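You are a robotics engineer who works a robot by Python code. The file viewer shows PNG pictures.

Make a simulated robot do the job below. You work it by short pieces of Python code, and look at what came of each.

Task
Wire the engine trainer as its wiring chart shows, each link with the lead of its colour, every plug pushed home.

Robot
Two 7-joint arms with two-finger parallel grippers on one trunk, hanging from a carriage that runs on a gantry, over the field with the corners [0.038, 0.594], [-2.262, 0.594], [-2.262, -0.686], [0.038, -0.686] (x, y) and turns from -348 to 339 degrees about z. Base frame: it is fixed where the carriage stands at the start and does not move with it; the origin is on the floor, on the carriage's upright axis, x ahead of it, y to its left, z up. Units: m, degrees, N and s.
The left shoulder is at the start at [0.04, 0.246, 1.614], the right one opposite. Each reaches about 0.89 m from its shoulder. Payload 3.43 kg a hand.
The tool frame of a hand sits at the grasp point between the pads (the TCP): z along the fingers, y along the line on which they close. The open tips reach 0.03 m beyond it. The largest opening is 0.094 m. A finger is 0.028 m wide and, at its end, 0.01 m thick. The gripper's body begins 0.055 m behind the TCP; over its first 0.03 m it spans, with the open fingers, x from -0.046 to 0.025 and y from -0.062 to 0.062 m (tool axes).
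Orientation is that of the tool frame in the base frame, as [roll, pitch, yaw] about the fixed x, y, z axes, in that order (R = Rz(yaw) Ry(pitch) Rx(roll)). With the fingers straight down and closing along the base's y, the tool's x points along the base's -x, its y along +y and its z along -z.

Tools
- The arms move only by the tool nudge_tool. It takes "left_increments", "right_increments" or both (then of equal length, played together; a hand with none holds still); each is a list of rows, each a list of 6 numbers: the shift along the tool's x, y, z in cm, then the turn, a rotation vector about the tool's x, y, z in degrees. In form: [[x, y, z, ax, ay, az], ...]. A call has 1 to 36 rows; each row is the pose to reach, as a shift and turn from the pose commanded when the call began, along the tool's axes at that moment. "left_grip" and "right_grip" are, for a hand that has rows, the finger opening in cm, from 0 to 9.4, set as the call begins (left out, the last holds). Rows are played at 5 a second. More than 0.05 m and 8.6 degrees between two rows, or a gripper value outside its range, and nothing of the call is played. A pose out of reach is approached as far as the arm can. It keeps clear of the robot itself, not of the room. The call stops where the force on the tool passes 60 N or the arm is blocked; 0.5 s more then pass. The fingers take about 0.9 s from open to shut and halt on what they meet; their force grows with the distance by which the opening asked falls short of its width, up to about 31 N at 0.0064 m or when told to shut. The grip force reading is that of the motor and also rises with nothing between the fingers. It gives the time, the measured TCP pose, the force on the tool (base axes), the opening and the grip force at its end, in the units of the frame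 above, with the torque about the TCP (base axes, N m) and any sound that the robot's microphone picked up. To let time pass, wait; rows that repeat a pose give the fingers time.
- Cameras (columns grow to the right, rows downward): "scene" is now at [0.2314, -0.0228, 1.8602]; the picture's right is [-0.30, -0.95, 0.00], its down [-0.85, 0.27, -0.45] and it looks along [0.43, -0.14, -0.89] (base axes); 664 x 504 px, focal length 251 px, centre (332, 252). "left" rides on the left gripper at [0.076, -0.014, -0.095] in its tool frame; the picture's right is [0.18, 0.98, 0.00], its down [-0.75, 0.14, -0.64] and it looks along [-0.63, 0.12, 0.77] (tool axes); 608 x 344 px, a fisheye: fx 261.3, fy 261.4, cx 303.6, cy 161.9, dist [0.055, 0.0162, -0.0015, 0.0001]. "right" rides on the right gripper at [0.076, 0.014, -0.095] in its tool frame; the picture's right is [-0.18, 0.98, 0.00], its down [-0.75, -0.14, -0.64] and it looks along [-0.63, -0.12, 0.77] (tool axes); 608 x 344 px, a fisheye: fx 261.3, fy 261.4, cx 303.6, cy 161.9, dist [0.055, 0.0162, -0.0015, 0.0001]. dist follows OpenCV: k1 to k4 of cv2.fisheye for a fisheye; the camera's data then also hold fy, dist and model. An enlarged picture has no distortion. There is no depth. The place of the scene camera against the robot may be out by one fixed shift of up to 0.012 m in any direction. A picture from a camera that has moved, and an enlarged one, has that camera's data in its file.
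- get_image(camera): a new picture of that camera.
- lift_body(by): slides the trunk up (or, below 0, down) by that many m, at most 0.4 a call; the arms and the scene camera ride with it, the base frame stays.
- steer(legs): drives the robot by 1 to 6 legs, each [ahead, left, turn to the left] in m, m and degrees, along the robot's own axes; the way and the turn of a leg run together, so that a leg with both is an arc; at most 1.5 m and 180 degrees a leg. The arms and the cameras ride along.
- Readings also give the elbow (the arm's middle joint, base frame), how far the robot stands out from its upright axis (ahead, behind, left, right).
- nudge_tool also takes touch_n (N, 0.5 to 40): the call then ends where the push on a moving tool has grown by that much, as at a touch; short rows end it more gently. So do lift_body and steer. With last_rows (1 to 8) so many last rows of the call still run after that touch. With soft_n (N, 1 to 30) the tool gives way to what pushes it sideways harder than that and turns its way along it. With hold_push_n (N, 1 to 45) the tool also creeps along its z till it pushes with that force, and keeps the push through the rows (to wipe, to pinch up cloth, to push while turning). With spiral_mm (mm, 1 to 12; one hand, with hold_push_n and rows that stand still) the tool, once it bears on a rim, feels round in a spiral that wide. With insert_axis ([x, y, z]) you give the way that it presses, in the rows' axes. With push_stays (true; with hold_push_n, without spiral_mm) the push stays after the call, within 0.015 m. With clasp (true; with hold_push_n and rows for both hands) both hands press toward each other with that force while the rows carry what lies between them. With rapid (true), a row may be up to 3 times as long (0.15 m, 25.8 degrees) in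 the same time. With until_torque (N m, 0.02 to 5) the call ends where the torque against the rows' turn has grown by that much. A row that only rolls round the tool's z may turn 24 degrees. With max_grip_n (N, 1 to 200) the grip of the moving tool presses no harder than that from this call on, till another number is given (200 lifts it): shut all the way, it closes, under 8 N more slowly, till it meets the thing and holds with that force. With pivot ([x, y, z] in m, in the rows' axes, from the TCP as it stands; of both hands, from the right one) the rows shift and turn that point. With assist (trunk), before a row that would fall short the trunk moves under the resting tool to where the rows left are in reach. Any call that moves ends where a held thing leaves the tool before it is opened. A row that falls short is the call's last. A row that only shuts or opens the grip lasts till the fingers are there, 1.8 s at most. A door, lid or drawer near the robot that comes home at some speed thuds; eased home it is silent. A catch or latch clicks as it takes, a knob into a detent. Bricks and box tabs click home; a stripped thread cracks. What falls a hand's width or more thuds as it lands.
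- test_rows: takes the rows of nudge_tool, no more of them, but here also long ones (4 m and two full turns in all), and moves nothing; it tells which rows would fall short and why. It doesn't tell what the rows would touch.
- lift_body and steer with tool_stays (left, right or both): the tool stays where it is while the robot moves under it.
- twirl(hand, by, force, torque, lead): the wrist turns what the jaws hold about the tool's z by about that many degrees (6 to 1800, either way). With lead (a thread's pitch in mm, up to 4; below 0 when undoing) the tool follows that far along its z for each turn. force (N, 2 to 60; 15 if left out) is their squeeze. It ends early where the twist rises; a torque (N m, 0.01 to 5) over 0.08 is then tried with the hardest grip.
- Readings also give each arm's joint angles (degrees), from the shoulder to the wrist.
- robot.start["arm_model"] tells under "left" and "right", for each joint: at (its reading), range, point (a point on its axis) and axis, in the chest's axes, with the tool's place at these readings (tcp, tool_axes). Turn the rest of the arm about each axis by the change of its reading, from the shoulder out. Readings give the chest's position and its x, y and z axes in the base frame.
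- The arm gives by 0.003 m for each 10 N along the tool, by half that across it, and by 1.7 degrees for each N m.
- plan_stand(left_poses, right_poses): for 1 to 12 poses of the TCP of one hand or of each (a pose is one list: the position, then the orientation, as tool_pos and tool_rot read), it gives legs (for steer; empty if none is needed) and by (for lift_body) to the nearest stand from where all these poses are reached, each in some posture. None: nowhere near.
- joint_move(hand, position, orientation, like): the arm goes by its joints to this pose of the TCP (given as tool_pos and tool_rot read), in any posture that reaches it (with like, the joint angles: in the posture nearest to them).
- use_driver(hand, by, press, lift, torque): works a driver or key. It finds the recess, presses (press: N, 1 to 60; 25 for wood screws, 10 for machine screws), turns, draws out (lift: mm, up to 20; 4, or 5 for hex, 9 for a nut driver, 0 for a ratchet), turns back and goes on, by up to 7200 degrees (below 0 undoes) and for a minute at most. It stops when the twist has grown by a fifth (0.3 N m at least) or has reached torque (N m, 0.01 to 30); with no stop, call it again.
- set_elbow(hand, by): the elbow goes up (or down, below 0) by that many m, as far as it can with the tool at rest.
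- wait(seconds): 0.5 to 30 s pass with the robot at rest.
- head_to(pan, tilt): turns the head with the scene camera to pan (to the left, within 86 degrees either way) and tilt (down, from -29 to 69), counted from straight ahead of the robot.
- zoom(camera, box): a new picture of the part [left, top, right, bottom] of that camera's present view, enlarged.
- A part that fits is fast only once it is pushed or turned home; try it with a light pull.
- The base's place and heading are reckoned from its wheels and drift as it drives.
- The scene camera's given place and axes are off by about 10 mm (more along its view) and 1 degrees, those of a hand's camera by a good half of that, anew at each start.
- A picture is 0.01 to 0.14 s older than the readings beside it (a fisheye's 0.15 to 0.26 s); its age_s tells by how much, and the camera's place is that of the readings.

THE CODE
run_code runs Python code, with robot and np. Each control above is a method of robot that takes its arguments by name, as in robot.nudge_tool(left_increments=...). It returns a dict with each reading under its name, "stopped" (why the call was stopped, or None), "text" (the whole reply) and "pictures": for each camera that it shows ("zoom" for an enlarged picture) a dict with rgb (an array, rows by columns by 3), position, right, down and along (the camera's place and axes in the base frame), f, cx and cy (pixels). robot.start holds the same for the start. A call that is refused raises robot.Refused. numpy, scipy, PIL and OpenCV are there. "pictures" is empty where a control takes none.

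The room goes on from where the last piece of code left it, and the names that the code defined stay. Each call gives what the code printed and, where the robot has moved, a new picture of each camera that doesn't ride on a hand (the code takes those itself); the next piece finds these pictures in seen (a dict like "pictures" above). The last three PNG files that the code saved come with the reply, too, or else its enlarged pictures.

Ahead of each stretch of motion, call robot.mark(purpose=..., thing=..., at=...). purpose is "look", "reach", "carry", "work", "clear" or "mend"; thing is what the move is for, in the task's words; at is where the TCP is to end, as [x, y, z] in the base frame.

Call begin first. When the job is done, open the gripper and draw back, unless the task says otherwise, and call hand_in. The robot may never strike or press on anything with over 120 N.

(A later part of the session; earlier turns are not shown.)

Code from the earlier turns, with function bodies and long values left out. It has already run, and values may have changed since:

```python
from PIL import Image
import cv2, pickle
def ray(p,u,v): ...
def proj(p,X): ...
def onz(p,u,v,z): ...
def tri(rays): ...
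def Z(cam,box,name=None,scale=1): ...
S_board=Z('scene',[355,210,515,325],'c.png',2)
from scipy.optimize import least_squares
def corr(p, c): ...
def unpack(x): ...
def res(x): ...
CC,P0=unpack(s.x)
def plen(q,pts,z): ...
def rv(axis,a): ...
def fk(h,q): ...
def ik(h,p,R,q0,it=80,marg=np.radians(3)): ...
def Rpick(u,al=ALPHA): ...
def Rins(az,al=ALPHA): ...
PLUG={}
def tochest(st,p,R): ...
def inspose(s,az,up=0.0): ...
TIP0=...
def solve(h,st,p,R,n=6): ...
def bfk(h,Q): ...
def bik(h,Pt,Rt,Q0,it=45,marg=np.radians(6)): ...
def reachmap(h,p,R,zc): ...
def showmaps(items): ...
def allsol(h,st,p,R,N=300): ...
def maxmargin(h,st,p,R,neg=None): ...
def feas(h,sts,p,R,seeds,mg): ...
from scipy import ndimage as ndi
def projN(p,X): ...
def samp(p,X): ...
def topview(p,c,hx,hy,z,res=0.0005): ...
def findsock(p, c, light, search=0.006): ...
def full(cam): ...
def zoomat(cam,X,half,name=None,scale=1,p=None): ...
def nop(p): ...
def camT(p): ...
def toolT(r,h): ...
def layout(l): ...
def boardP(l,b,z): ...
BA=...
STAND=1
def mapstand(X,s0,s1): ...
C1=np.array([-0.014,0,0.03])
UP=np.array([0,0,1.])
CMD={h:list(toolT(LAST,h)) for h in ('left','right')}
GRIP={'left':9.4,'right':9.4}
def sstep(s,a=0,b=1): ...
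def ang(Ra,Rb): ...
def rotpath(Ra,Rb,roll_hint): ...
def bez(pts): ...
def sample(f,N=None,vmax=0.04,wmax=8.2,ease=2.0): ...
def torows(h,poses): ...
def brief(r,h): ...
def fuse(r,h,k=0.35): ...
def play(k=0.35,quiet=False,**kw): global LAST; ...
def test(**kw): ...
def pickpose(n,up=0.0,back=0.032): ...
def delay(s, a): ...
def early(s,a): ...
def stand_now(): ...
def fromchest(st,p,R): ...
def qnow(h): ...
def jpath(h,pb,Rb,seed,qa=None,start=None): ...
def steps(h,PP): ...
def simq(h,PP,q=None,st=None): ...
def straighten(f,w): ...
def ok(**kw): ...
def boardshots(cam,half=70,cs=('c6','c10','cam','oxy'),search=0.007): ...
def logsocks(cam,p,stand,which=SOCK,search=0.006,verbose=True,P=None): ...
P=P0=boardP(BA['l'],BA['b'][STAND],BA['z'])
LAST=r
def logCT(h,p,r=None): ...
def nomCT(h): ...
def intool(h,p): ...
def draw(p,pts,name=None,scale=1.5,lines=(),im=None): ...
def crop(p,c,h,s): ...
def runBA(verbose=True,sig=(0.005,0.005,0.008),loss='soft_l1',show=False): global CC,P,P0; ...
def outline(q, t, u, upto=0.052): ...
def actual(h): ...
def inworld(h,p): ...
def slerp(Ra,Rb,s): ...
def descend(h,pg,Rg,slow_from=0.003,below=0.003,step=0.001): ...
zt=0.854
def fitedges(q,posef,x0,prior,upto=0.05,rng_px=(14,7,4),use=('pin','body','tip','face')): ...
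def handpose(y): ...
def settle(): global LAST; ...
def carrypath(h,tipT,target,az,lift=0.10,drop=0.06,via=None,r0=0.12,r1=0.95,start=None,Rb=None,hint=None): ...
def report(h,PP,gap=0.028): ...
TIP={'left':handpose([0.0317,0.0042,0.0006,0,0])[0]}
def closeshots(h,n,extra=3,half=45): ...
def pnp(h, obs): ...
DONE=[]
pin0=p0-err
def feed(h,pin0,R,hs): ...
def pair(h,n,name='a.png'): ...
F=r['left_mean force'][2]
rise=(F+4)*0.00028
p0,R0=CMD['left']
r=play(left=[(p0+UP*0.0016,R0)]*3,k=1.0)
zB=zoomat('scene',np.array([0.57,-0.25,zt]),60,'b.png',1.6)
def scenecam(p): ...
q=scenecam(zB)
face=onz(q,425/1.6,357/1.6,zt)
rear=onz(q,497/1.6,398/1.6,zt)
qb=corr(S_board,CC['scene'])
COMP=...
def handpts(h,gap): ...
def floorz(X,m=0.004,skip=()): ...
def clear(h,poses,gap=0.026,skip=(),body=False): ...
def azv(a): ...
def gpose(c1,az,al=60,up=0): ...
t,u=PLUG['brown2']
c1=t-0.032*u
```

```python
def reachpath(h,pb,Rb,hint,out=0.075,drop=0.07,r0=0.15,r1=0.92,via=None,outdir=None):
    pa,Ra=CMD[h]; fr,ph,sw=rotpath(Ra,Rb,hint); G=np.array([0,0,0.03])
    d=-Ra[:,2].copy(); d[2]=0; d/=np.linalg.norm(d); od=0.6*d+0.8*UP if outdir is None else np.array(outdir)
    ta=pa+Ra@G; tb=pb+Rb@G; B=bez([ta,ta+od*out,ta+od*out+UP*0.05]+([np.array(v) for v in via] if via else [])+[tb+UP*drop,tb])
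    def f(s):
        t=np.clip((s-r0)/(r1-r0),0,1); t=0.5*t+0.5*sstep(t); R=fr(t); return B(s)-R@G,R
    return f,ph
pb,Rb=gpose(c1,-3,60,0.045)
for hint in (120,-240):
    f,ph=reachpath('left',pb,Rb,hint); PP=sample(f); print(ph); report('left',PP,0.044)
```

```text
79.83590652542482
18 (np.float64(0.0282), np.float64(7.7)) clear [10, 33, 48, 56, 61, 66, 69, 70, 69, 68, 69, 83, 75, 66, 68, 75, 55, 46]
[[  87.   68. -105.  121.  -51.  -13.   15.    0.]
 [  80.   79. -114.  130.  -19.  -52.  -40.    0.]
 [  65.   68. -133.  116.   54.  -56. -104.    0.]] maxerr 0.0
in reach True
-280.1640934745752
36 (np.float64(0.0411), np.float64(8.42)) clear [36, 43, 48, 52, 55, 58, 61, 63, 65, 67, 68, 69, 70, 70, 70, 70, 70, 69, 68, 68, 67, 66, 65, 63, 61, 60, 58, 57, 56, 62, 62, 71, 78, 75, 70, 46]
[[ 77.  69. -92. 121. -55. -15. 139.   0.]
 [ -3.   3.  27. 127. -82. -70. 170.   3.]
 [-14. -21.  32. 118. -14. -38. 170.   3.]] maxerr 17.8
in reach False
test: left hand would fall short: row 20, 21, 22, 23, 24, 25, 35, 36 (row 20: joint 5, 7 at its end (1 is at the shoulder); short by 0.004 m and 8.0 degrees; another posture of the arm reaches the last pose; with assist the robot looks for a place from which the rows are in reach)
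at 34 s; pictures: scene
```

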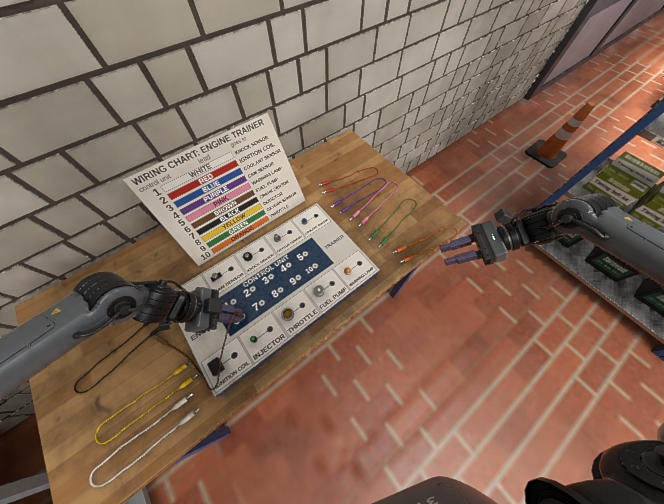

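```python
def fl3(p): return [round(float(a),4) for a in p]
robot.mark(purpose='clear',thing='brown plug in control unit 6',at=fl3(CMD['left'][0]))
r=play(left=[tuple(CMD['left'])],left_grip=2.4,k=1.0)
f,ph=reachpath('left',pb,Rb,120); PP=sample(f)
robot.mark(purpose='reach',thing='brown lead, second plug',at=fl3(pb))
r=play(left=PP,left_grip=4.4); settle()
zb2=Z('left',[225,75,385,235],'a.png',1.5)
zoomat('scene',np.array([0.52,-0.33,zt]),85,'b.png',1.6)
```

```text
t 34.5 stop None left pos [0.5171, -0.4235, 0.9249] F [-0.4, 0.5, -0.7] gap 0.0239 0.1 q [77, 51, -103, 98, -50, 13, 37] chest z 1.3328
  > left_mean force: [1.09, -0.51, -0.78]
  > right_mean force: [0.26, -0.09, -0.14]
  > left joints allow a turn about the tool's z of: [220.0, -140.0]
  off mm [-0.4 -0.5  0.9] deg 0.51
t 38.6 stop None left pos [0.5824, -0.2282, 0.9244] F [0.2, -0.3, 0.7] gap 0.0439 0.0 q [59, 70, -125, 117, 53, -55, -107] chest z 1.3298
  > left joints allow a turn about the tool's z of: [70.0, -290.0]
  off mm [ 0.7 -0.   2.1] deg 0.19
at 39 s; pictures: scene, a.png, b.png
```

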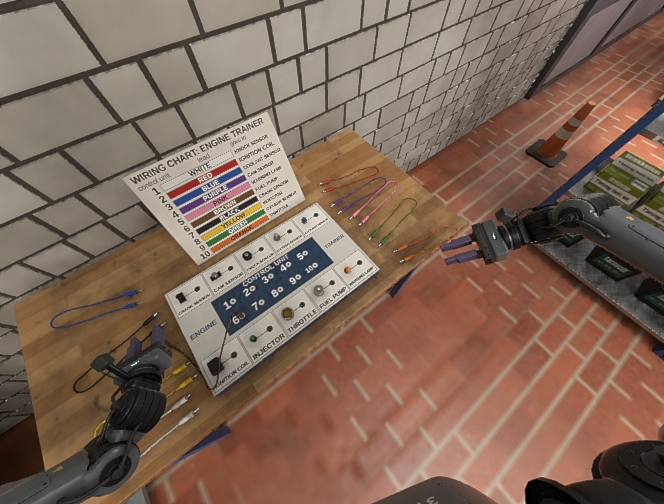

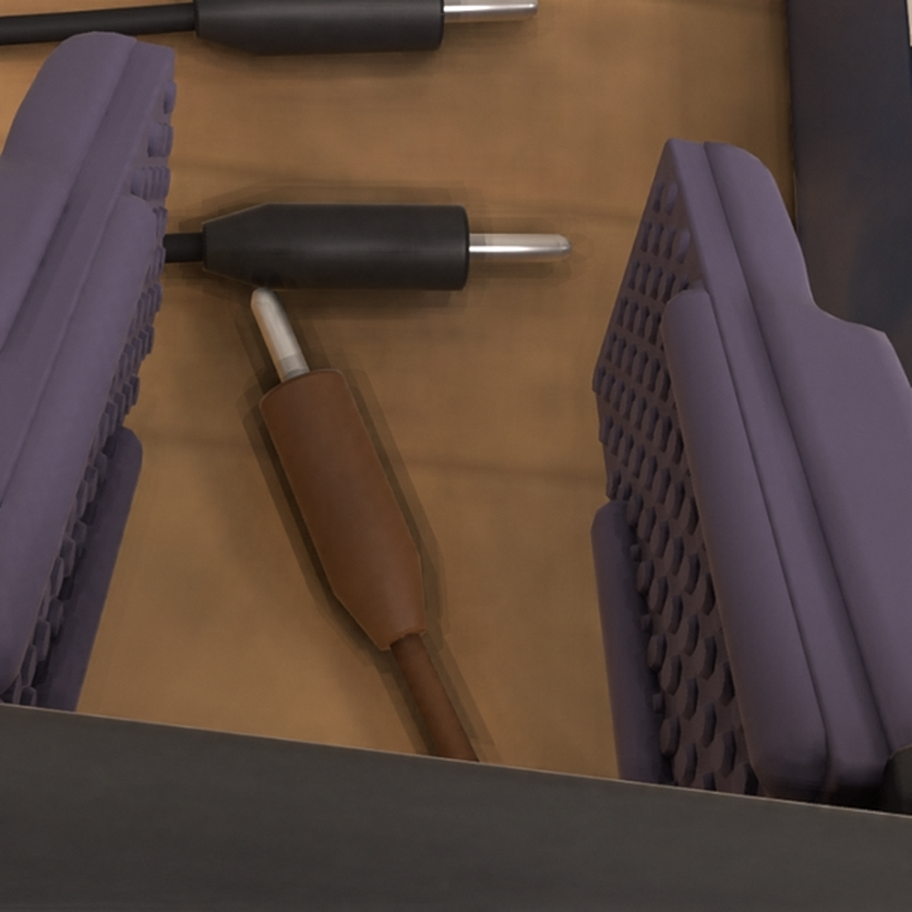

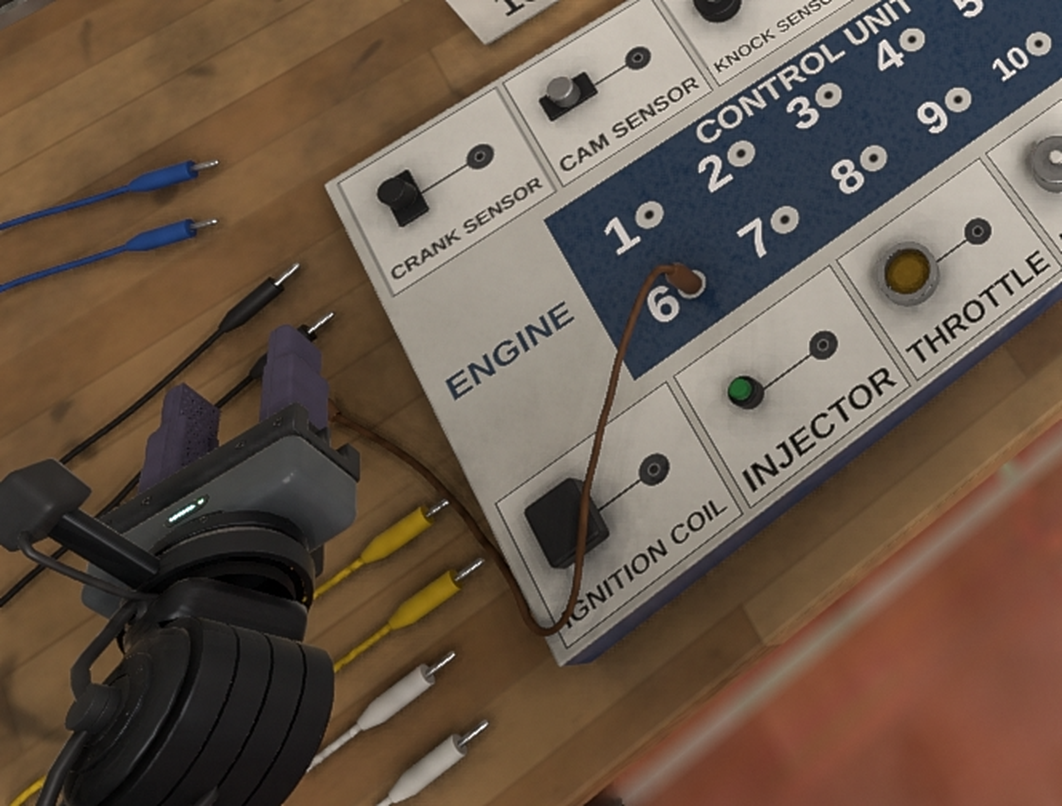

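```python
q=inworld('left',zb2); X=[onz(q,u/1.5,v/1.5,0.855) for u,v in [(571,246),(464,247),(265,247),(205,248)]]; print([round(np.linalg.norm(a-X[0])*1e3,1) for a in X],np.linalg.norm(onz(q,400/1.5,205/1.5,0.855)-onz(q,400/1.5,290/1.5,0.855)))
ZA=0.855
def lying(y): return np.array([y[0],y[1],ZA]),azv(np.degrees(y[2]))
def fitlying(h,z_,t,u,wide=True):
    q=inworld(h,z_); x0=np.array([t[0],t[1],np.arctan2(u[1],u[0])])
    x,e=fitedges(q,lying,x0,np.array([0.004,0.004,0.1]),upto=0.052,rng_px=(22,12,6,4) if wide else (10,5,4))
    return lying(x),e,q
(t,u),e,q=fitlying('left',zb2,*PLUG['brown2']); print(t,np.degrees(np.arctan2(u[1],u[0])),e)
draw(q,outline(q,t,u)[0],'a.png',1)
```

```text
[np.float64(0.0), np.float64(15.5), np.float64(43.2), np.float64(51.3)] 0.013357555734816678
[ 0.62680966 -0.21606199  0.855     ] 25.222981476595894 0.028318187303889776
at 39 s; pictures: a.png
```

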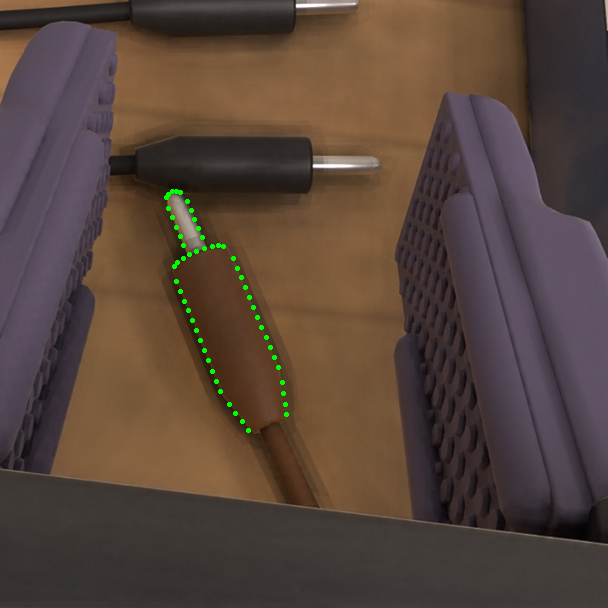

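```python
HB={'left':[235,55,365,185],'right':[222,62,352,192]}
def godown(h,t,u,az=None,thing='',back=0.0315,al=60,side=0.0):
    az=np.degrees(np.arctan2(u[1],u[0])) if az is None else az
    c1=t-0.036*u+(0.036-back)*azv(az)+side*azv(az+90); pg,Rg=gpose(c1,az,al); D_=descend(h,pg,Rg,0.003,0.004)
    print('body clear',min(clear(h,[(pg,Rg)],GRIP[h]/100,body=True)))
    robot.mark(purpose='reach',thing=thing,at=fl3(pg))
    r=play(**{h:D_},touch_n=3); zc=(CMD[h][0]+CMD[h][1]@C1)[2]; print('corner z',round(zc,4)); return zc
def shut(h):
    r=play(**{h:[tuple(CMD[h])]*2,h+'_grip':0},k=0.5); return r
INH={}
def inhand(h,name=None,x0=(0.0315,0.005,0.0005,0,0),z_=None):
    z_=z_ or Z(h,HB[h]); qt=intool(h,z_)
    best=None
    for db in(0,-0.002,0.002):
        xx=np.array(x0,float); xx[0]+=db
        x,e=fitedges(qt,handpose,xx,np.array([0.003,0.00005,0.0004,0.0003,0.006]),upto=0.022,rng_px=(12,6,4))
        if best is None or e<best[1]: best=(x,e)
    x,e=best; INH[h]=x; TIP[h]=handpose(x)[0]; print('in hand',(x[:3]*1e3).round(1),np.degrees(x[3:]).round(1),round(e,2))
    return draw(qt,outline(qt,*handpose(x),0.022)[0],name,1)
zc=godown('left',t,u,-2,'brown lead, second plug')
if zc<0.853:
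    shut('left'); settle(); inhand('left','a.png')
```

```text
body clear 14
t 42.9 stop stopped in row 15 (left hand): the force on the tool changed by as much as was asked; the commanded pose now lies on the row's line, as far along as the tool got left pos [0.581, -0.2299, 0.8773] F [-0.2, 0.0, 1.6] gap 0.0439 0.0 q [52, 64, -122, 108, 56, -54, -105] chest z 1.331
  > left joints allow a turn about the tool's z of: [70.0, -290.0]
  > stopped in row 15 (left hand): the force on the tool changed by as much as was asked; the commanded pose now lies on the row's line, as far along as the tool got
  off mm [1.2 1.  4. ] deg 0.16
corner z 0.8502
t 43.8 stop None left pos [0.581, -0.2299, 0.8773] F [-0.1, 0.1, 0.3] gap 0.0099 31.0 q [52, 64, -122, 108, 56, -54, -105] chest z 1.331
  > left_mean force: [-0.01, -0.02, 0.16]
  > right_mean force: [-0.06, -0.1, 0.1]
  > left joints allow a turn about the tool's z of: [70.0, -290.0]
  off mm [0. 0. 0.] deg 0.3
in hand [32.8  5.   0.2] [-0.   0.1] 0.42
at 44 s; pictures: scene, a.png
```

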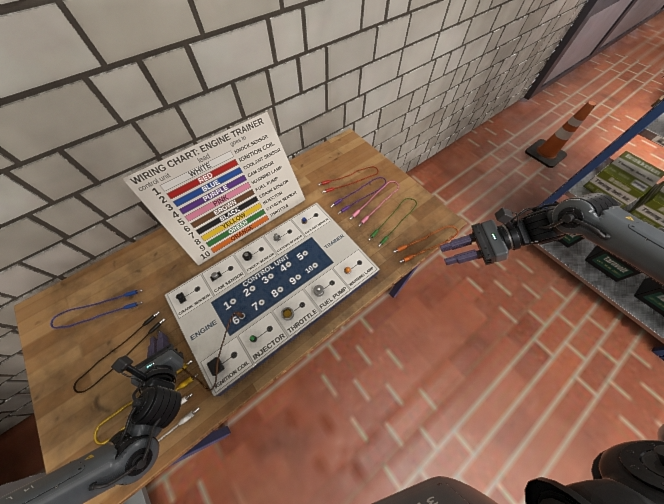

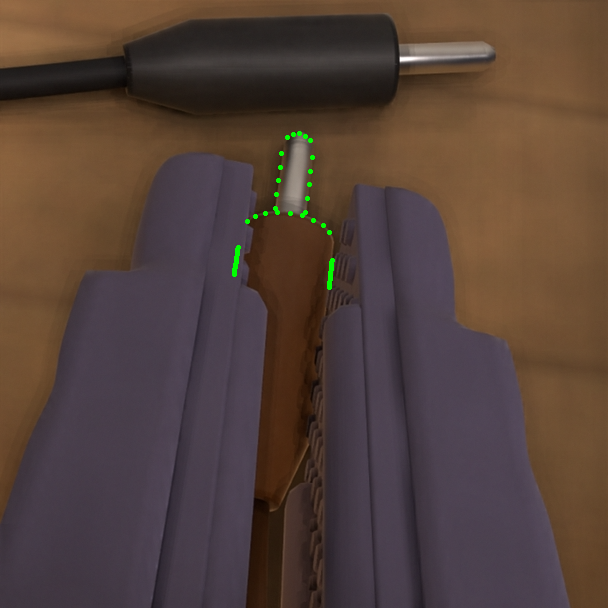

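```python
def homeclear(h,n,az,gap=0.017):
    R=Rins(az); p=P[n]-UP*0.016-R@TIP.get(h,TIP0); H=handpts(h,gap); X=H@R.T+p; best=(9,None)
    for m,(r_,h_) in COMP.items():
        dr=np.hypot(X[:,0]-P[m][0],X[:,1]-P[m][1]-0.046)-r_; dz=X[:,2]-BA['z']-h_; d=np.where((dr>0)&(dz>0),np.hypot(dr,dz),np.maximum(dr,dz)).min()
        if d<best[0]: best=(d,m)
    for m in DONE:
        dr=np.hypot(X[:,0]-P[m][0],X[:,1]-P[m][1])-0.0065; dz=X[:,2]-BA['z']-0.045; d=np.where((dr>0)&(dz>0),np.hypot(dr,dz),np.maximum(dr,dz)).min()
        if d<best[0]: best=(d,m+' plug')
    return round(best[0]*1e3,1),best[1]
print([(az,homeclear('left','fuel',az)) for az in (0,10,15,20,30)])
f,ph=carrypath('left',TIP['left'],P['fuel']+UP*0.015,15,lift=0.18,drop=0.13,via=[[0.54,-0.45,1.04]],hint=0,r0=0.12,r1=0.85); PP=sample(f,vmax=0.035); print(ph)
report('left',PP,0.012); print(np.array([p+R@TIP['left'] for p,R in PP])[::2].round(3))
```

```text
[(0, (np.float64(3.0), 'fuel')), (10, (np.float64(1.9), 'fuel')), (15, (np.float64(1.5), 'fuel')), (20, (np.float64(-0.3), 'fuel')), (30, (np.float64(-2.7), 'fuel'))]
-23.28121041322635
20 (np.float64(0.0349), np.float64(7.72)) clear [10, 36, 61, 95, 82, 99, 115, 128, 137, 101, 125, 151, 147, 139, 129, 91, 65, 56, 43, 34]
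[[  80.   58.  -94.  132.  -82.  -51.    5.    0.]
 [  91.   20.  -93.   89.  -80.   14.   12.    0.]
 [  81.  -10. -106.   41.  -75.   35.   -2.    0.]] maxerr 0.0
in reach True
[[ 0.633 -0.232  0.864]
 [ 0.626 -0.247  0.923]
 [ 0.609 -0.288  0.97 ]
 [ 0.584 -0.345  0.998]
 [ 0.557 -0.41   1.013]
 [ 0.527 -0.478  1.018]
 [ 0.498 -0.546  1.013]
 [ 0.469 -0.612  0.997]
 [ 0.444 -0.669  0.965]
 [ 0.433 -0.696  0.913]]
at 44 s; pictures: scene
```

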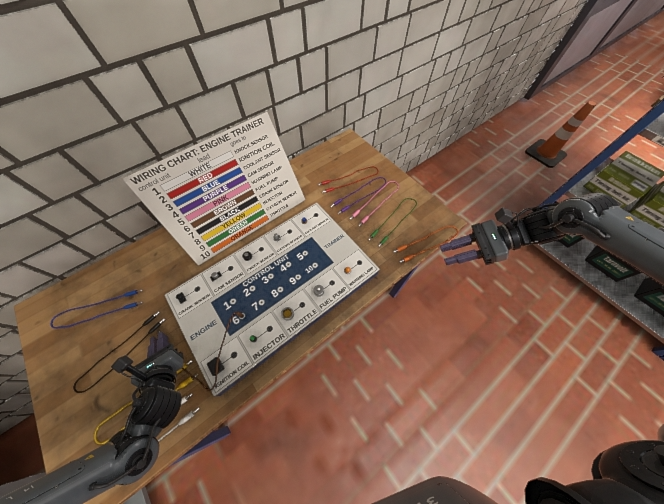

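```python
def circ(c,r_,n=24): return [c+r_*azv(a) for a in np.linspace(0,360,n+1)]
im=Image.new('RGB',(1328,1008))
for i,(n,r_,h_) in enumerate([('fuel',0.0165,0.022),('thr',0.019,0.018),('inj',0.008,0.03),('knock',0.0145,0.014)]):
    z_=zoomat('scene',P[n]+np.array([0,0.025,0.01]),22); q=corr(z_,CC['scene']); f_=findsock(q,P[n].copy(),False,0.003); c=f_[0]+np.array([0,0.046,0])
    im.paste(draw(q,[f_[0]],scale=1,lines=[circ(c,r_),circ(c+UP*h_,r_)]),(664*(i%2),504*(i//2)))
im.save('a.png')
```

```text
at 44 s; pictures: a.png
```

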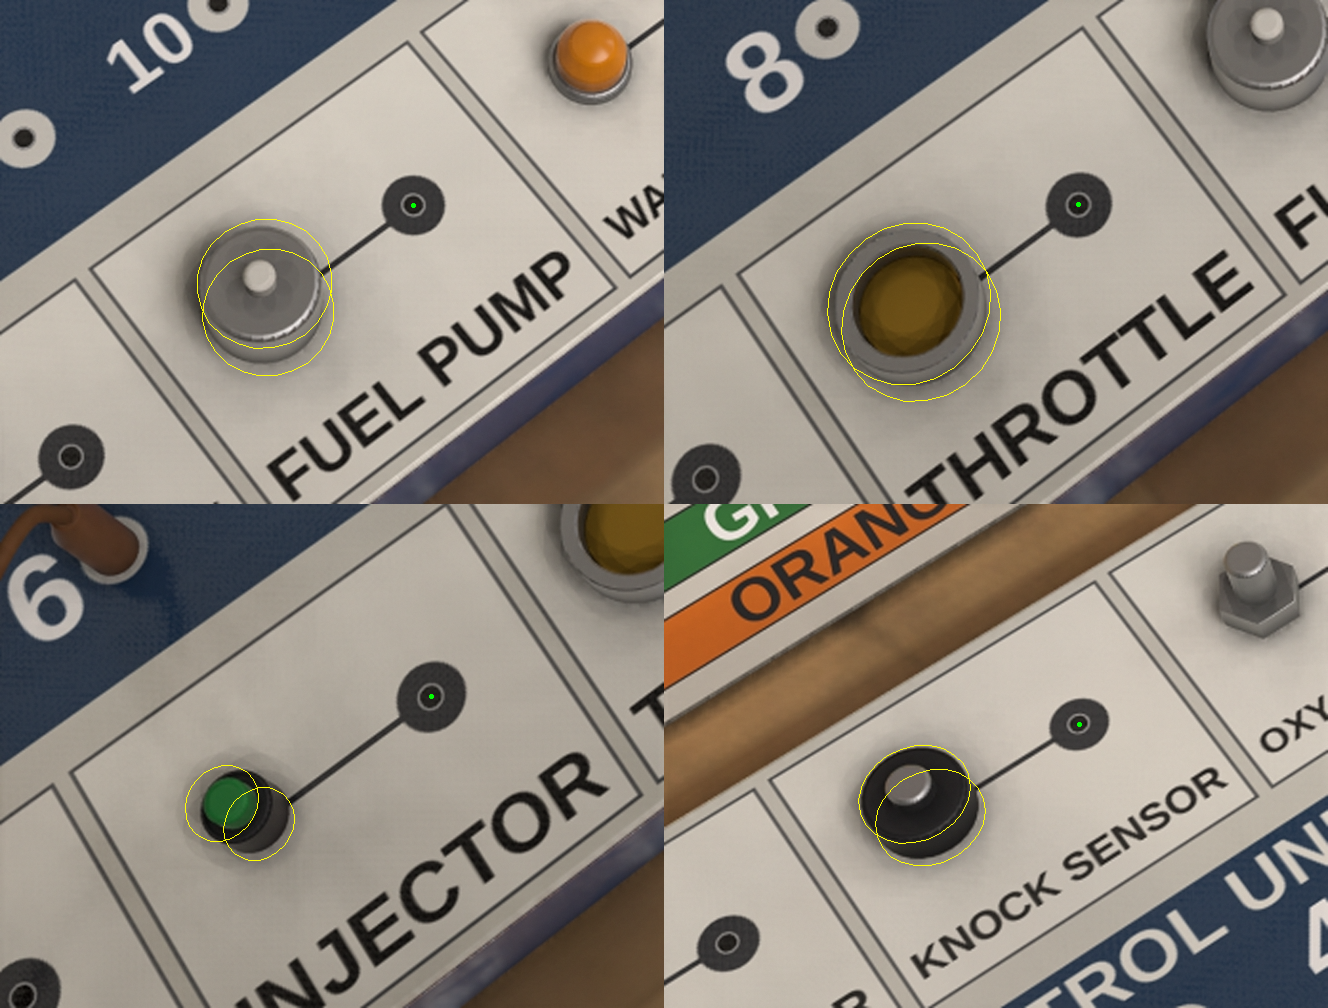

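```python
COMP={'crank':(0.014,0.022),'cam':(0.016,0.02),'knock':(0.0145,0.016),'oxy':(0.011,0.025),'cool':(0.011,0.024),'ign':(0.023,0.02),'inj':(0.008,0.024),'thr':(0.018,0.014),'fuel':(0.016,0.022),'warn':(0.011,0.018)}
print([(az,homeclear('left','fuel',az)) for az in (10,20,30,40)])
ERR={}
def aim(h,n,name='a.png'):
    out,ob=closeshots(h,n); pw,Rw,x,e=pnp(h,ob)
    z_=Z(h,[HB[h][0],HB[h][1]-18,HB[h][2],HB[h][3]-18]); I=inhand(h,x0=INH[h],z_=z_); qt=intool(h,z_)
    ERR[h]=pw+Rw@TIP[h]-P[n]; print('seen',list(out),'pose fix',(x[:3]*1e3).round(1),np.degrees(x[3:]).round(2),round(e,2),'tip-socket',(ERR[h]*1e3).round(1))
    draw(qt,[Rw.T@(P[n]-pw)],scale=1,im=I)
    zs_=zoomat('scene',P[n]+UP*0.02,40); qs_=corr(zs_,CC['scene']); f_=findsock(qs_,P[n].copy(),n[1].isdigit(),0.003)
    if f_ is not None and f_[3]>0.7: qs_['position']=qs_['position']-(f_[0]-P[n])
    tip=pw+Rw@TIP[h]; im=Image.new('RGB',(1272,608)); im.paste(I,(0,0)); im.paste(draw(qs_,[P[n],tip,tip+UP*0.052],scale=1),(608,0)); im.save(name)
    return n in out
f,ph=carrypath('left',TIP['left'],P['fuel']+UP*0.015,20,lift=0.16,drop=0.12,via=[[0.54,-0.45,1.02]],hint=0,r0=0.12,r1=0.9); PP=sample(f,vmax=0.035)
if report('left',PP,0.012):
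    robot.mark(purpose='carry',thing='brown lead, second plug to the fuel pump',at=fl3(PP[-1][0]))
    r=play(left=PP); settle(); aim('left','fuel')
```

```text
[(10, (np.float64(8.4), 'fuel')), (20, (np.float64(5.8), 'fuel')), (30, (np.float64(0.5), 'fuel')), (40, (np.float64(-1.9), 'fuel'))]
20 (np.float64(0.0337), np.float64(7.08)) clear [10, 27, 58, 90, 72, 88, 101, 112, 121, 84, 108, 134, 134, 128, 120, 98, 75, 66, 42, 34]
[[ 71.  58. -86. 131. -82. -56.   2.   0.]
 [ 87.  23. -89.  95. -80.   3.  17.   0.]
 [ 79.  -6. -98.  46. -76.  26.   2.   0.]] maxerr 0.0
in reach True
t 49.6 stop None left pos [0.4528, -0.6891, 0.9537] F [0.6, -0.2, -0.4] gap 0.0099 30.7 q [83, -5, -108, 51, -66, 35, 11] chest z 1.3312
  > left joints allow a turn about the tool's z of: [220.0, -170.0]
  off mm [-0.6 -0.2 -2. ] deg 0.28
in hand [32.8  5.   0.5] [-0.   0.2] 0.51
seen ['fuel', 'warn'] pose fix [ 0.9 -0.5 -0.7] [ 0.04 -0.01  0.01] 0.23 tip-socket [ 0.9 -0.5 13.5]
at 50 s; pictures: scene, a.png
```

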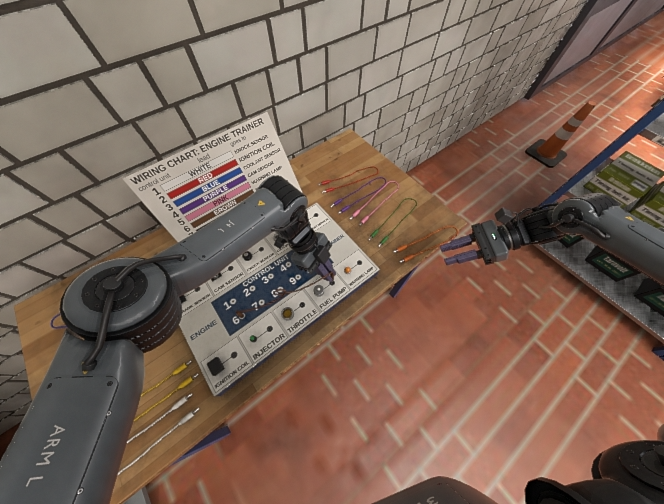

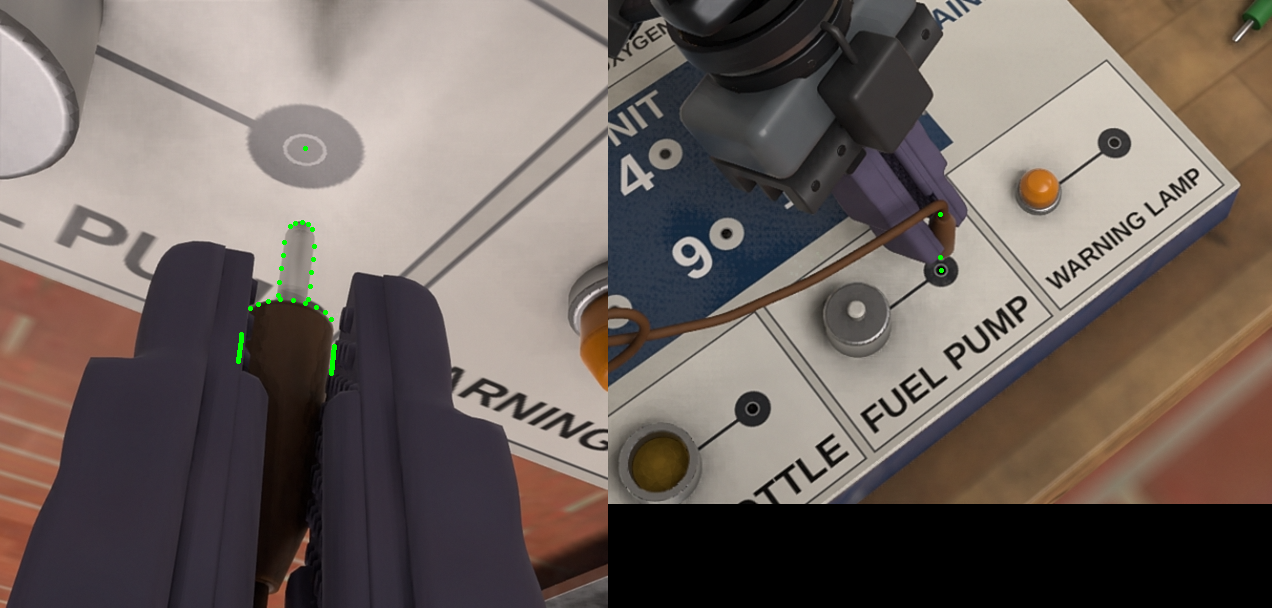

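```python
PIN0={}
def depth(h): return float((PIN0[h]-toolT(LAST,h)[0])[2]*1e3)
def feedin(h,n,thing):
    p0,R0=CMD[h]; PIN0[h]=p0-ERR[h]; H=ERR[h][2]
    hs=[z for z in (0.016,0.0105,0.006,0.003,0.001,-0.001,-0.003,-0.0055,-0.008) if z<H-0.002]
    robot.mark(purpose='work',thing=thing,at=fl3(PIN0[h]-UP*0.016))
    r=play(**{h:feed(h,PIN0[h],R0,hs)},touch_n=6,quiet=True,k=0.0); d=depth(h); print('fed',round(d,1),'stop',bool(r['stopped']),'F',r[h+'_wrist_force'])
    return d>3.5
def heard(r): return [l for l in r['text'].split('\n') if l.startswith('heard')]
def press(h,N=18):
    p0,R0=CMD[h]
    r=play(**{h:[(p0,R0)]*7},hold_push_n=N,insert_axis=[float(a) for a in R0.T@(-UP)],quiet=True,k=1.0)
    print('pressed',round(depth(h),1),'F',r[h+'_wrist_force'],heard(r),r['stopped']); return bool(heard(r)),r[h+'_wrist_force'][2]
def pull(h,F,thing):
    p0,R0=CMD[h]; rise=(F+3.3)*0.00037; d0=depth(h)
    robot.mark(purpose='work',thing=thing+', light pull',at=fl3(p0))
    r=play(**{h:[(p0+UP*rise*s,R0) for s in (0.6,1,1,1)]},quiet=True,k=1.0)
    print('pulled: depth',round(depth(h),1),'F',r[h+'_wrist_force'],'mean',r.get(h+'_mean force'),heard(r)); return d0-depth(h)<1.0
def insert(h,n,thing):
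    if not feedin(h,n,thing): print('NOT IN'); pair(h,n); return False
    snap,F=press(h)
    if not snap: print('NO SNAP'); pair(h,n); return False
    good=pull(h,F,thing); pair(h,n)
    if good: DONE.append(n)
    return good
print(insert('left','fuel','brown plug into the fuel pump'))
def overview(name='b.png',half=100,c=None): return zoomat('scene',P['c8']+np.array([0.02,0.08,0]) if c is None else np.array(c),half,name,1.6)
ov=overview()
```

```text
fed 7.5 stop False F [0.4, 1.7, 2.0]
pressed 15.2 F [0.9, 4.0, 17.9] ['heard: snap'] None
pulled: depth 14.6 F [2.7, 1.2, -0.2] mean [2.59, 0.89, 1.11] []
True
at 55 s; pictures: scene, a.png, b.png
```

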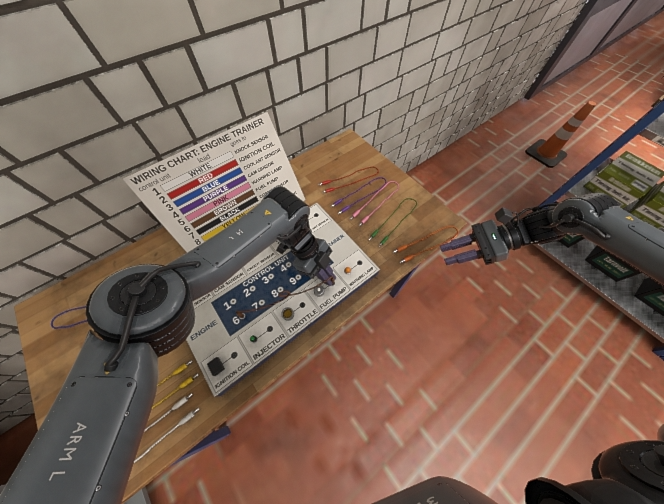

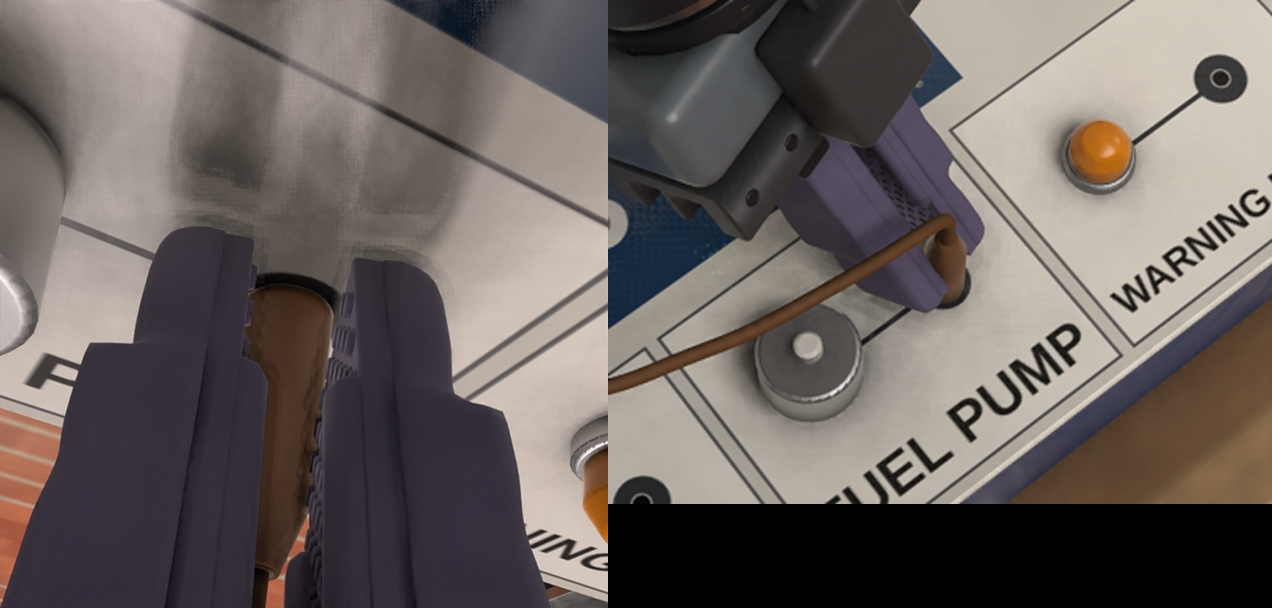

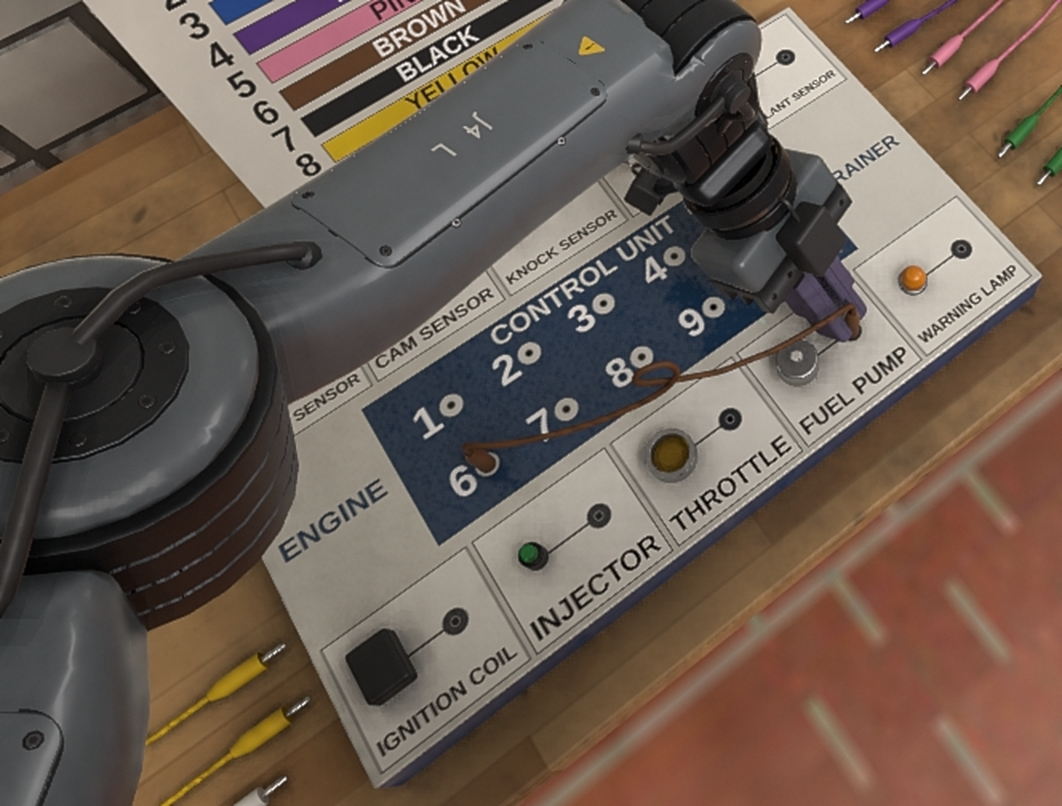

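```python
def pull(h,F,thing):
    p0,R0=CMD[h]; rise=(F+3.5)*0.00042; d0=depth(h)
    robot.mark(purpose='work',thing=thing+', light pull',at=fl3(p0))
    r=play(**{h:[(p0+UP*rise*s,R0) for s in (0.65,1,1,1)]},quiet=True,k=1.0)
    print('pulled: depth',round(depth(h),1),'F',r[h+'_wrist_force'],heard(r)); return d0-depth(h)<1.2
p0,R0=CMD['left']; r=play(left=[(p0+UP*0.0014,R0)]*2,quiet=True,k=1.0); print(depth('left'),r['left_wrist_force'])
def release(h,thing,gap=1.9):
    robot.mark(purpose='clear',thing=thing,at=fl3(CMD[h][0]))
    r=play(**{h:[tuple(CMD[h])],h+'_grip':gap},k=1.0,quiet=True); print('released',r[h+'_finger_gap'],r[h+'_wrist_force'],heard(r))
def azof(u): return float(np.degrees(np.arctan2(u[1],u[0])))
def look(h,n,name='a.png',tu=None):
    z_=Z(h,[225,75,385,235] if h=='left' else [215,80,375,240]); (t,u),e,q=fitlying(h,z_,*(tu or PLUG[n]))
    print(n,t.round(4),'az',round(azof(u),1),'moved',((t-PLUG[n][0])*1e3).round(1),'fit',round(e,2)); PLUG[n]=(t,u)
    return draw(q,outline(q,t,u)[0],name,1),z_
if depth('left')>14:
    release('left','brown plug in the fuel pump',1.8)
    t,u=PLUG['black1']; pb,Rb=gpose(t-0.0315*u,azof(u),60,0.045)
    f,ph=reachpath('left',pb,Rb,105,via=[[0.55,-0.45,1.06]]); PP=sample(f); print(ph); report('left',PP,0.028)
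```

```text
14.48243807380667 [2.9, 0.6, -4.2]
released 0.0179 [-0.5, -1.1, 0.3] []
120.92518967902501
21 (np.float64(0.0388), np.float64(7.98)) clear [13, 29, 60, 71, 80, 87, 93, 97, 101, 103, 102, 100, 97, 93, 87, 80, 71, 87, 79, 56, 46]
[[  90.   34. -104.   92.  -51.   23.  -22.    0.]
 [  89.   70. -114.  102.  -29.   28.  -90.    0.]
 [  71.   71. -118.   76.    4.   49. -122.    0.]] maxerr 0.0
in reach True
at 56 s; pictures: scene
```

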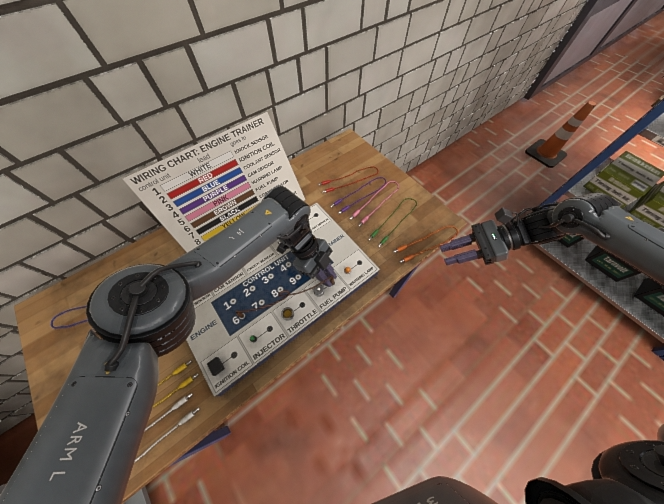

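```python
robot.mark(purpose='reach',thing='black lead, first plug',at=fl3(pb))
r=play(left=PP,left_grip=2.6); settle()
look('left','black1'); ov=overview()
```

```text
t 61.0 stop None left pos [0.6354, -0.2127, 0.918] F [-0.2, -0.8, -0.1] gap 0.0259 0.0 q [69, 71, -117, 75, 4, 50, -122] chest z 1.3334
  > left joints allow a turn about the tool's z of: [70.0, -350.0]
  off mm [-0.7 -1.5 -4.3] deg 0.54
black1 [ 0.6434 -0.2614  0.855 ] az -78.0 moved [2.6 0.1 2.3] fit 0.28
at 61 s; pictures: scene, a.png, b.png
```

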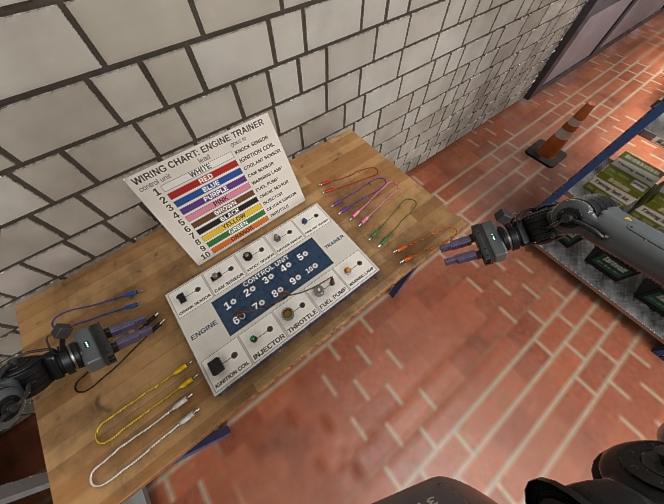

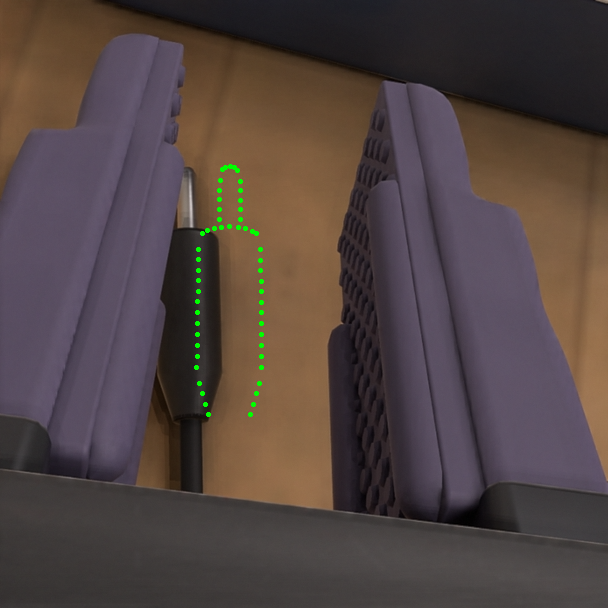

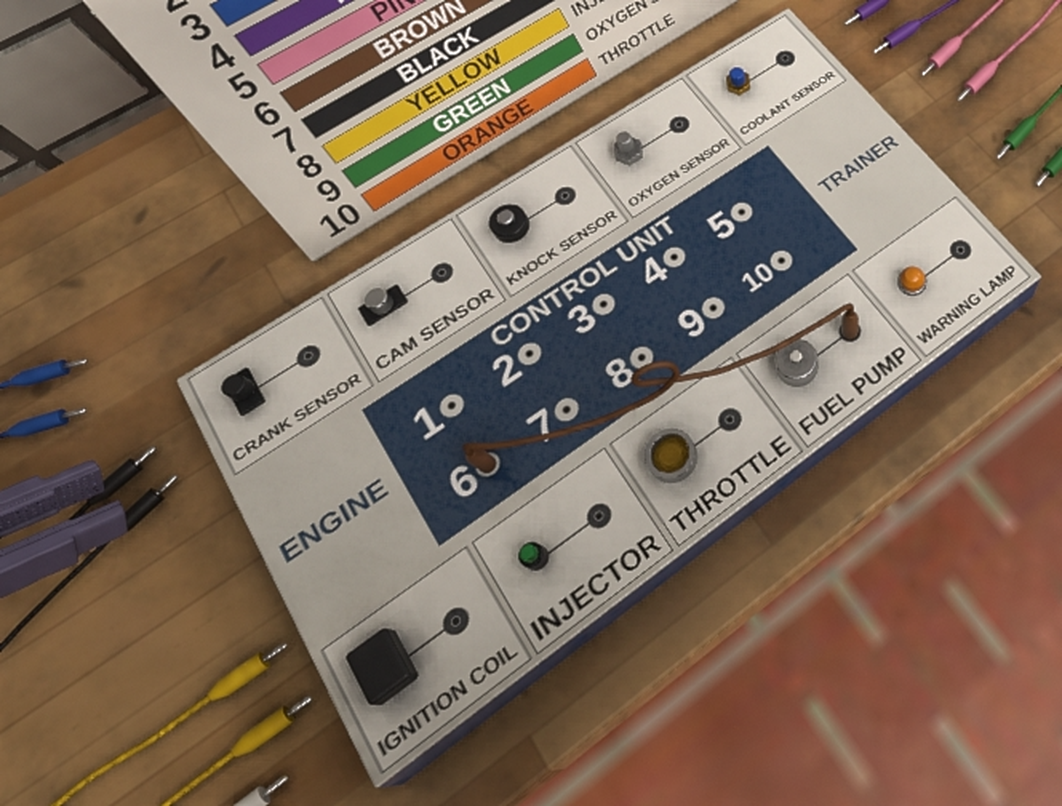

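```python
def handmask(h,z_):
    qt=intool(h,z_); M=np.zeros(z_['rgb'].shape[:2],np.uint8); g=LAST[h+'_finger_gap']/2
    boxes=[((-0.0145,0.0145),(s*(g-0.0005),s*(g+0.011)),(-0.056,0.031)) for s in(-1,1)]+[((-0.0165,0.0165),(s*(g-0.002),s*(g+0.017)),(-0.056,0.014)) for s in(-1,1)]+[((-0.03,0.026),(-0.06,0.06),(-0.065,-0.054))]
    for bx,by,bz in boxes:
        uv=projN(qt,np.array([[x,y,z] for x in bx for y in by for z in bz])); cv2.fillConvexPoly(M,cv2.convexHull(np.clip(uv,-3000,3000).astype(np.int32)),1)
    return M>0
def notwood(im,M=None):
    a=ndi.gaussian_filter(im.astype(float),(1,1,0))+8; L=np.log(a); f=np.stack([L[...,0]-L[...,1],L[...,1]-L[...,2],L.mean(-1)*0.25],-1)
    k=(f[...,0]>0.15)&(f[...,0]<0.5)&(f[...,1]>0.2)&(f[...,1]<0.65)
    if M is not None: k&=~M
    ref=np.median(f[k],0); return np.clip((np.linalg.norm(f-ref,axis=-1)-0.10)/0.12,0,1)
def coarse(q,t,u,M=None,rng=0.012,arng=18):
    W=notwood(q['rgb'],M); H_,W_=W.shape
    ins=np.array([(-a,b) for a in np.linspace(0.0175,0.042,8) for b in(-0.0045,0,0.0045)]+[(-0.048,0)]); out=np.array([(-a,b) for a in np.linspace(0.0175,0.048,8) for b in(-0.0085,0.0085)]+[(-a,b) for a in(0.012,0.009) for b in(-0.0045,0.0045)]*2+[(-0.054,0.005),(-0.054,-0.005)])
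    best=(-9,); g=np.arange(-rng,rng+1e-9,0.001); G=np.stack(np.broadcast_arrays(g[:,None],g[None,:],0.),-1).reshape(-1,3); c0=t-0.03*u; c0[2]=ZA
    for az in azof(u)+np.arange(-arng,arng+1,3):
        a,b=azv(az),azv(az+90); sc=0
        for pts,sg in((ins,1),(out,-1)):
            X=(c0+G+0.03*a)[:,None]+pts[None,:,:1]*a+pts[None,:,1:]*b; uv=projN(q,X); i=np.clip(uv[...,1].astype(int),0,H_-1); j=np.clip(uv[...,0].astype(int),0,W_-1)
            v=(W[i,j]-0.5)*sg
            if M is not None: v=v*~M[i,j]
            sc=sc+v.mean(1)
        k=sc.argmax()
        if sc[k]>best[0]: best=(sc[k],c0+G[k]+0.03*a,a)
    return best
def look(h,n,name='a.png',tu=None,rng=0.012,arng=18):
    z_=Z(h,[225,75,385,235] if h=='left' else [215,80,375,240]); q=inworld(h,z_); M=handmask(h,z_)
    sc,t,u=coarse(q,*(tu or PLUG[n]),M=M,rng=rng,arng=arng)
    x,e=fitedges(q,lying,np.array([t[0],t[1],np.radians(azof(u))]),np.array([0.001,0.001,0.04]),upto=0.052,rng_px=(7,4)); t,u=lying(x)
    print(n,t.round(4),'az',round(azof(u),1),'moved',((t-PLUG[n][0])*1e3).round(1),'score',round(sc,2),'fit',round(e,2)); PLUG[n]=(t,u)
    return draw(q,outline(q,t,u)[0],name,1),z_
look('left','black1');
```

```text
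black1 [ 0.6483 -0.2574  0.855 ] az -80.7 moved [4.9 4.1 0. ] score 0.7 fit 0.68
at 61 s; pictures: a.png
```

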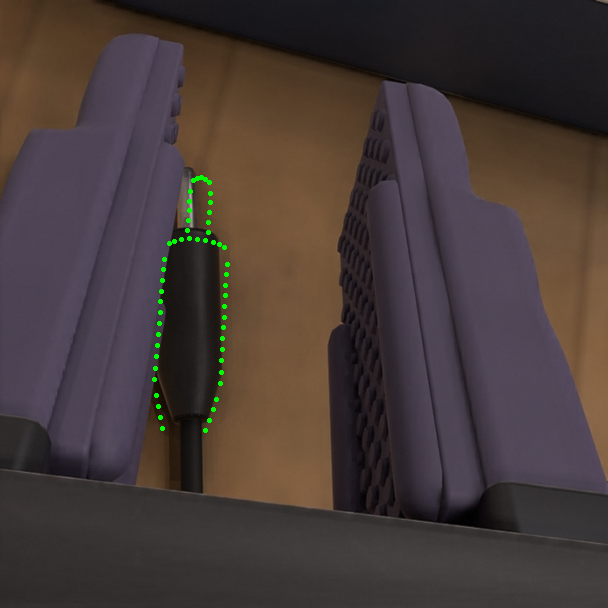

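```python
def feat(im):
    L=np.log(ndi.gaussian_filter(im.astype(float),(0.9,0.9,0))+8); return np.stack([L[...,0]-L[...,1],L[...,1]-L[...,2],L.mean(-1)*0.06],-1)
def notwood(im,M=None):
    f=feat(im); k=(f[...,0]>0.15)&(f[...,0]<0.5)&(f[...,1]>0.2)&(f[...,1]<0.65)
    if M is not None: k&=~M
    ref=np.median(f[k],0); return np.clip((np.linalg.norm(f-ref,axis=-1)-0.09)/0.14,0,1)
def refine(q,posef,x0,prior,W,M,upto=0.052,rngs=(14,8,5)):
    x=np.array(x0,float); H_,W_=W.shape
    for R_ in rngs:
        X,Nn,lab=outline(q,*posef(x),upto); uv=projN(q,X); n2=projN(q,X+Nn*1e-4)-uv; n2/=np.linalg.norm(n2,axis=1)[:,None]
        o=np.arange(-R_,R_+0.01,0.5); U=uv[:,None]+n2[:,None]*o[None,:,None]-0.5
        pr=ndi.map_coordinates(W,[U[...,1],U[...,0]],order=1,mode='nearest'); mk=ndi.map_coordinates(M.astype(float),[U[...,1],U[...,0]],order=0,mode='nearest')
        g=-ndi.gaussian_filter1d(pr,2,axis=1,order=1,mode='nearest')*(1-mk); k=g.argmax(1); tgt=uv+n2*o[k][:,None]
        idx=np.arange(len(lab)); fi=idx[lab=='face']; use=np.isin(lab,('body','taper','face')); use[fi[3:6]]=False
        w=use*np.clip(g.max(1)/0.06,0,1)*(mk.mean(1)<0.3)*np.where(lab=='face',1.6,1)
        def res(y): return np.r_[w*((projN(q,outline(q,*posef(y),upto)[0])-tgt)*n2).sum(1),(y-x0)/prior]
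        s_=least_squares(res,x,loss='soft_l1',f_scale=1.0,x_scale=prior); x=s_.x
    return x,float(np.median(np.abs(s_.fun[:len(w)][w>0.3]))) if (w>0.3).any() else 9.,int((w>0.3).sum())
def look(h,n,name='a.png',tu=None,rng=0.012,arng=18):
    z_=Z(h,[225,75,385,235] if h=='left' else [215,80,375,240]); q=inworld(h,z_); M=handmask(h,z_)
    sc,t,u=coarse(q,*(tu or PLUG[n]),M=M,rng=rng,arng=arng)
    x,e,m=refine(q,lying,np.array([t[0],t[1],np.radians(azof(u))]),np.array([0.002,0.002,0.08]),notwood(q['rgb'],M),M); t,u=lying(x)
    print(n,t.round(4),'az',round(azof(u),1),'moved',((t-PLUG[n][0])*1e3).round(1),'score',round(sc,2),'fit',round(e,2),m); PLUG[n]=(t,u)
    return draw(q,outline(q,t,u)[0],name,1),z_
look('left','black1');
```

```text
black1 [ 0.6519 -0.2589  0.855 ] az -76.7 moved [ 3.5 -1.5  0. ] score 0.68 fit 0.43 23
at 61 s; pictures: a.png
```

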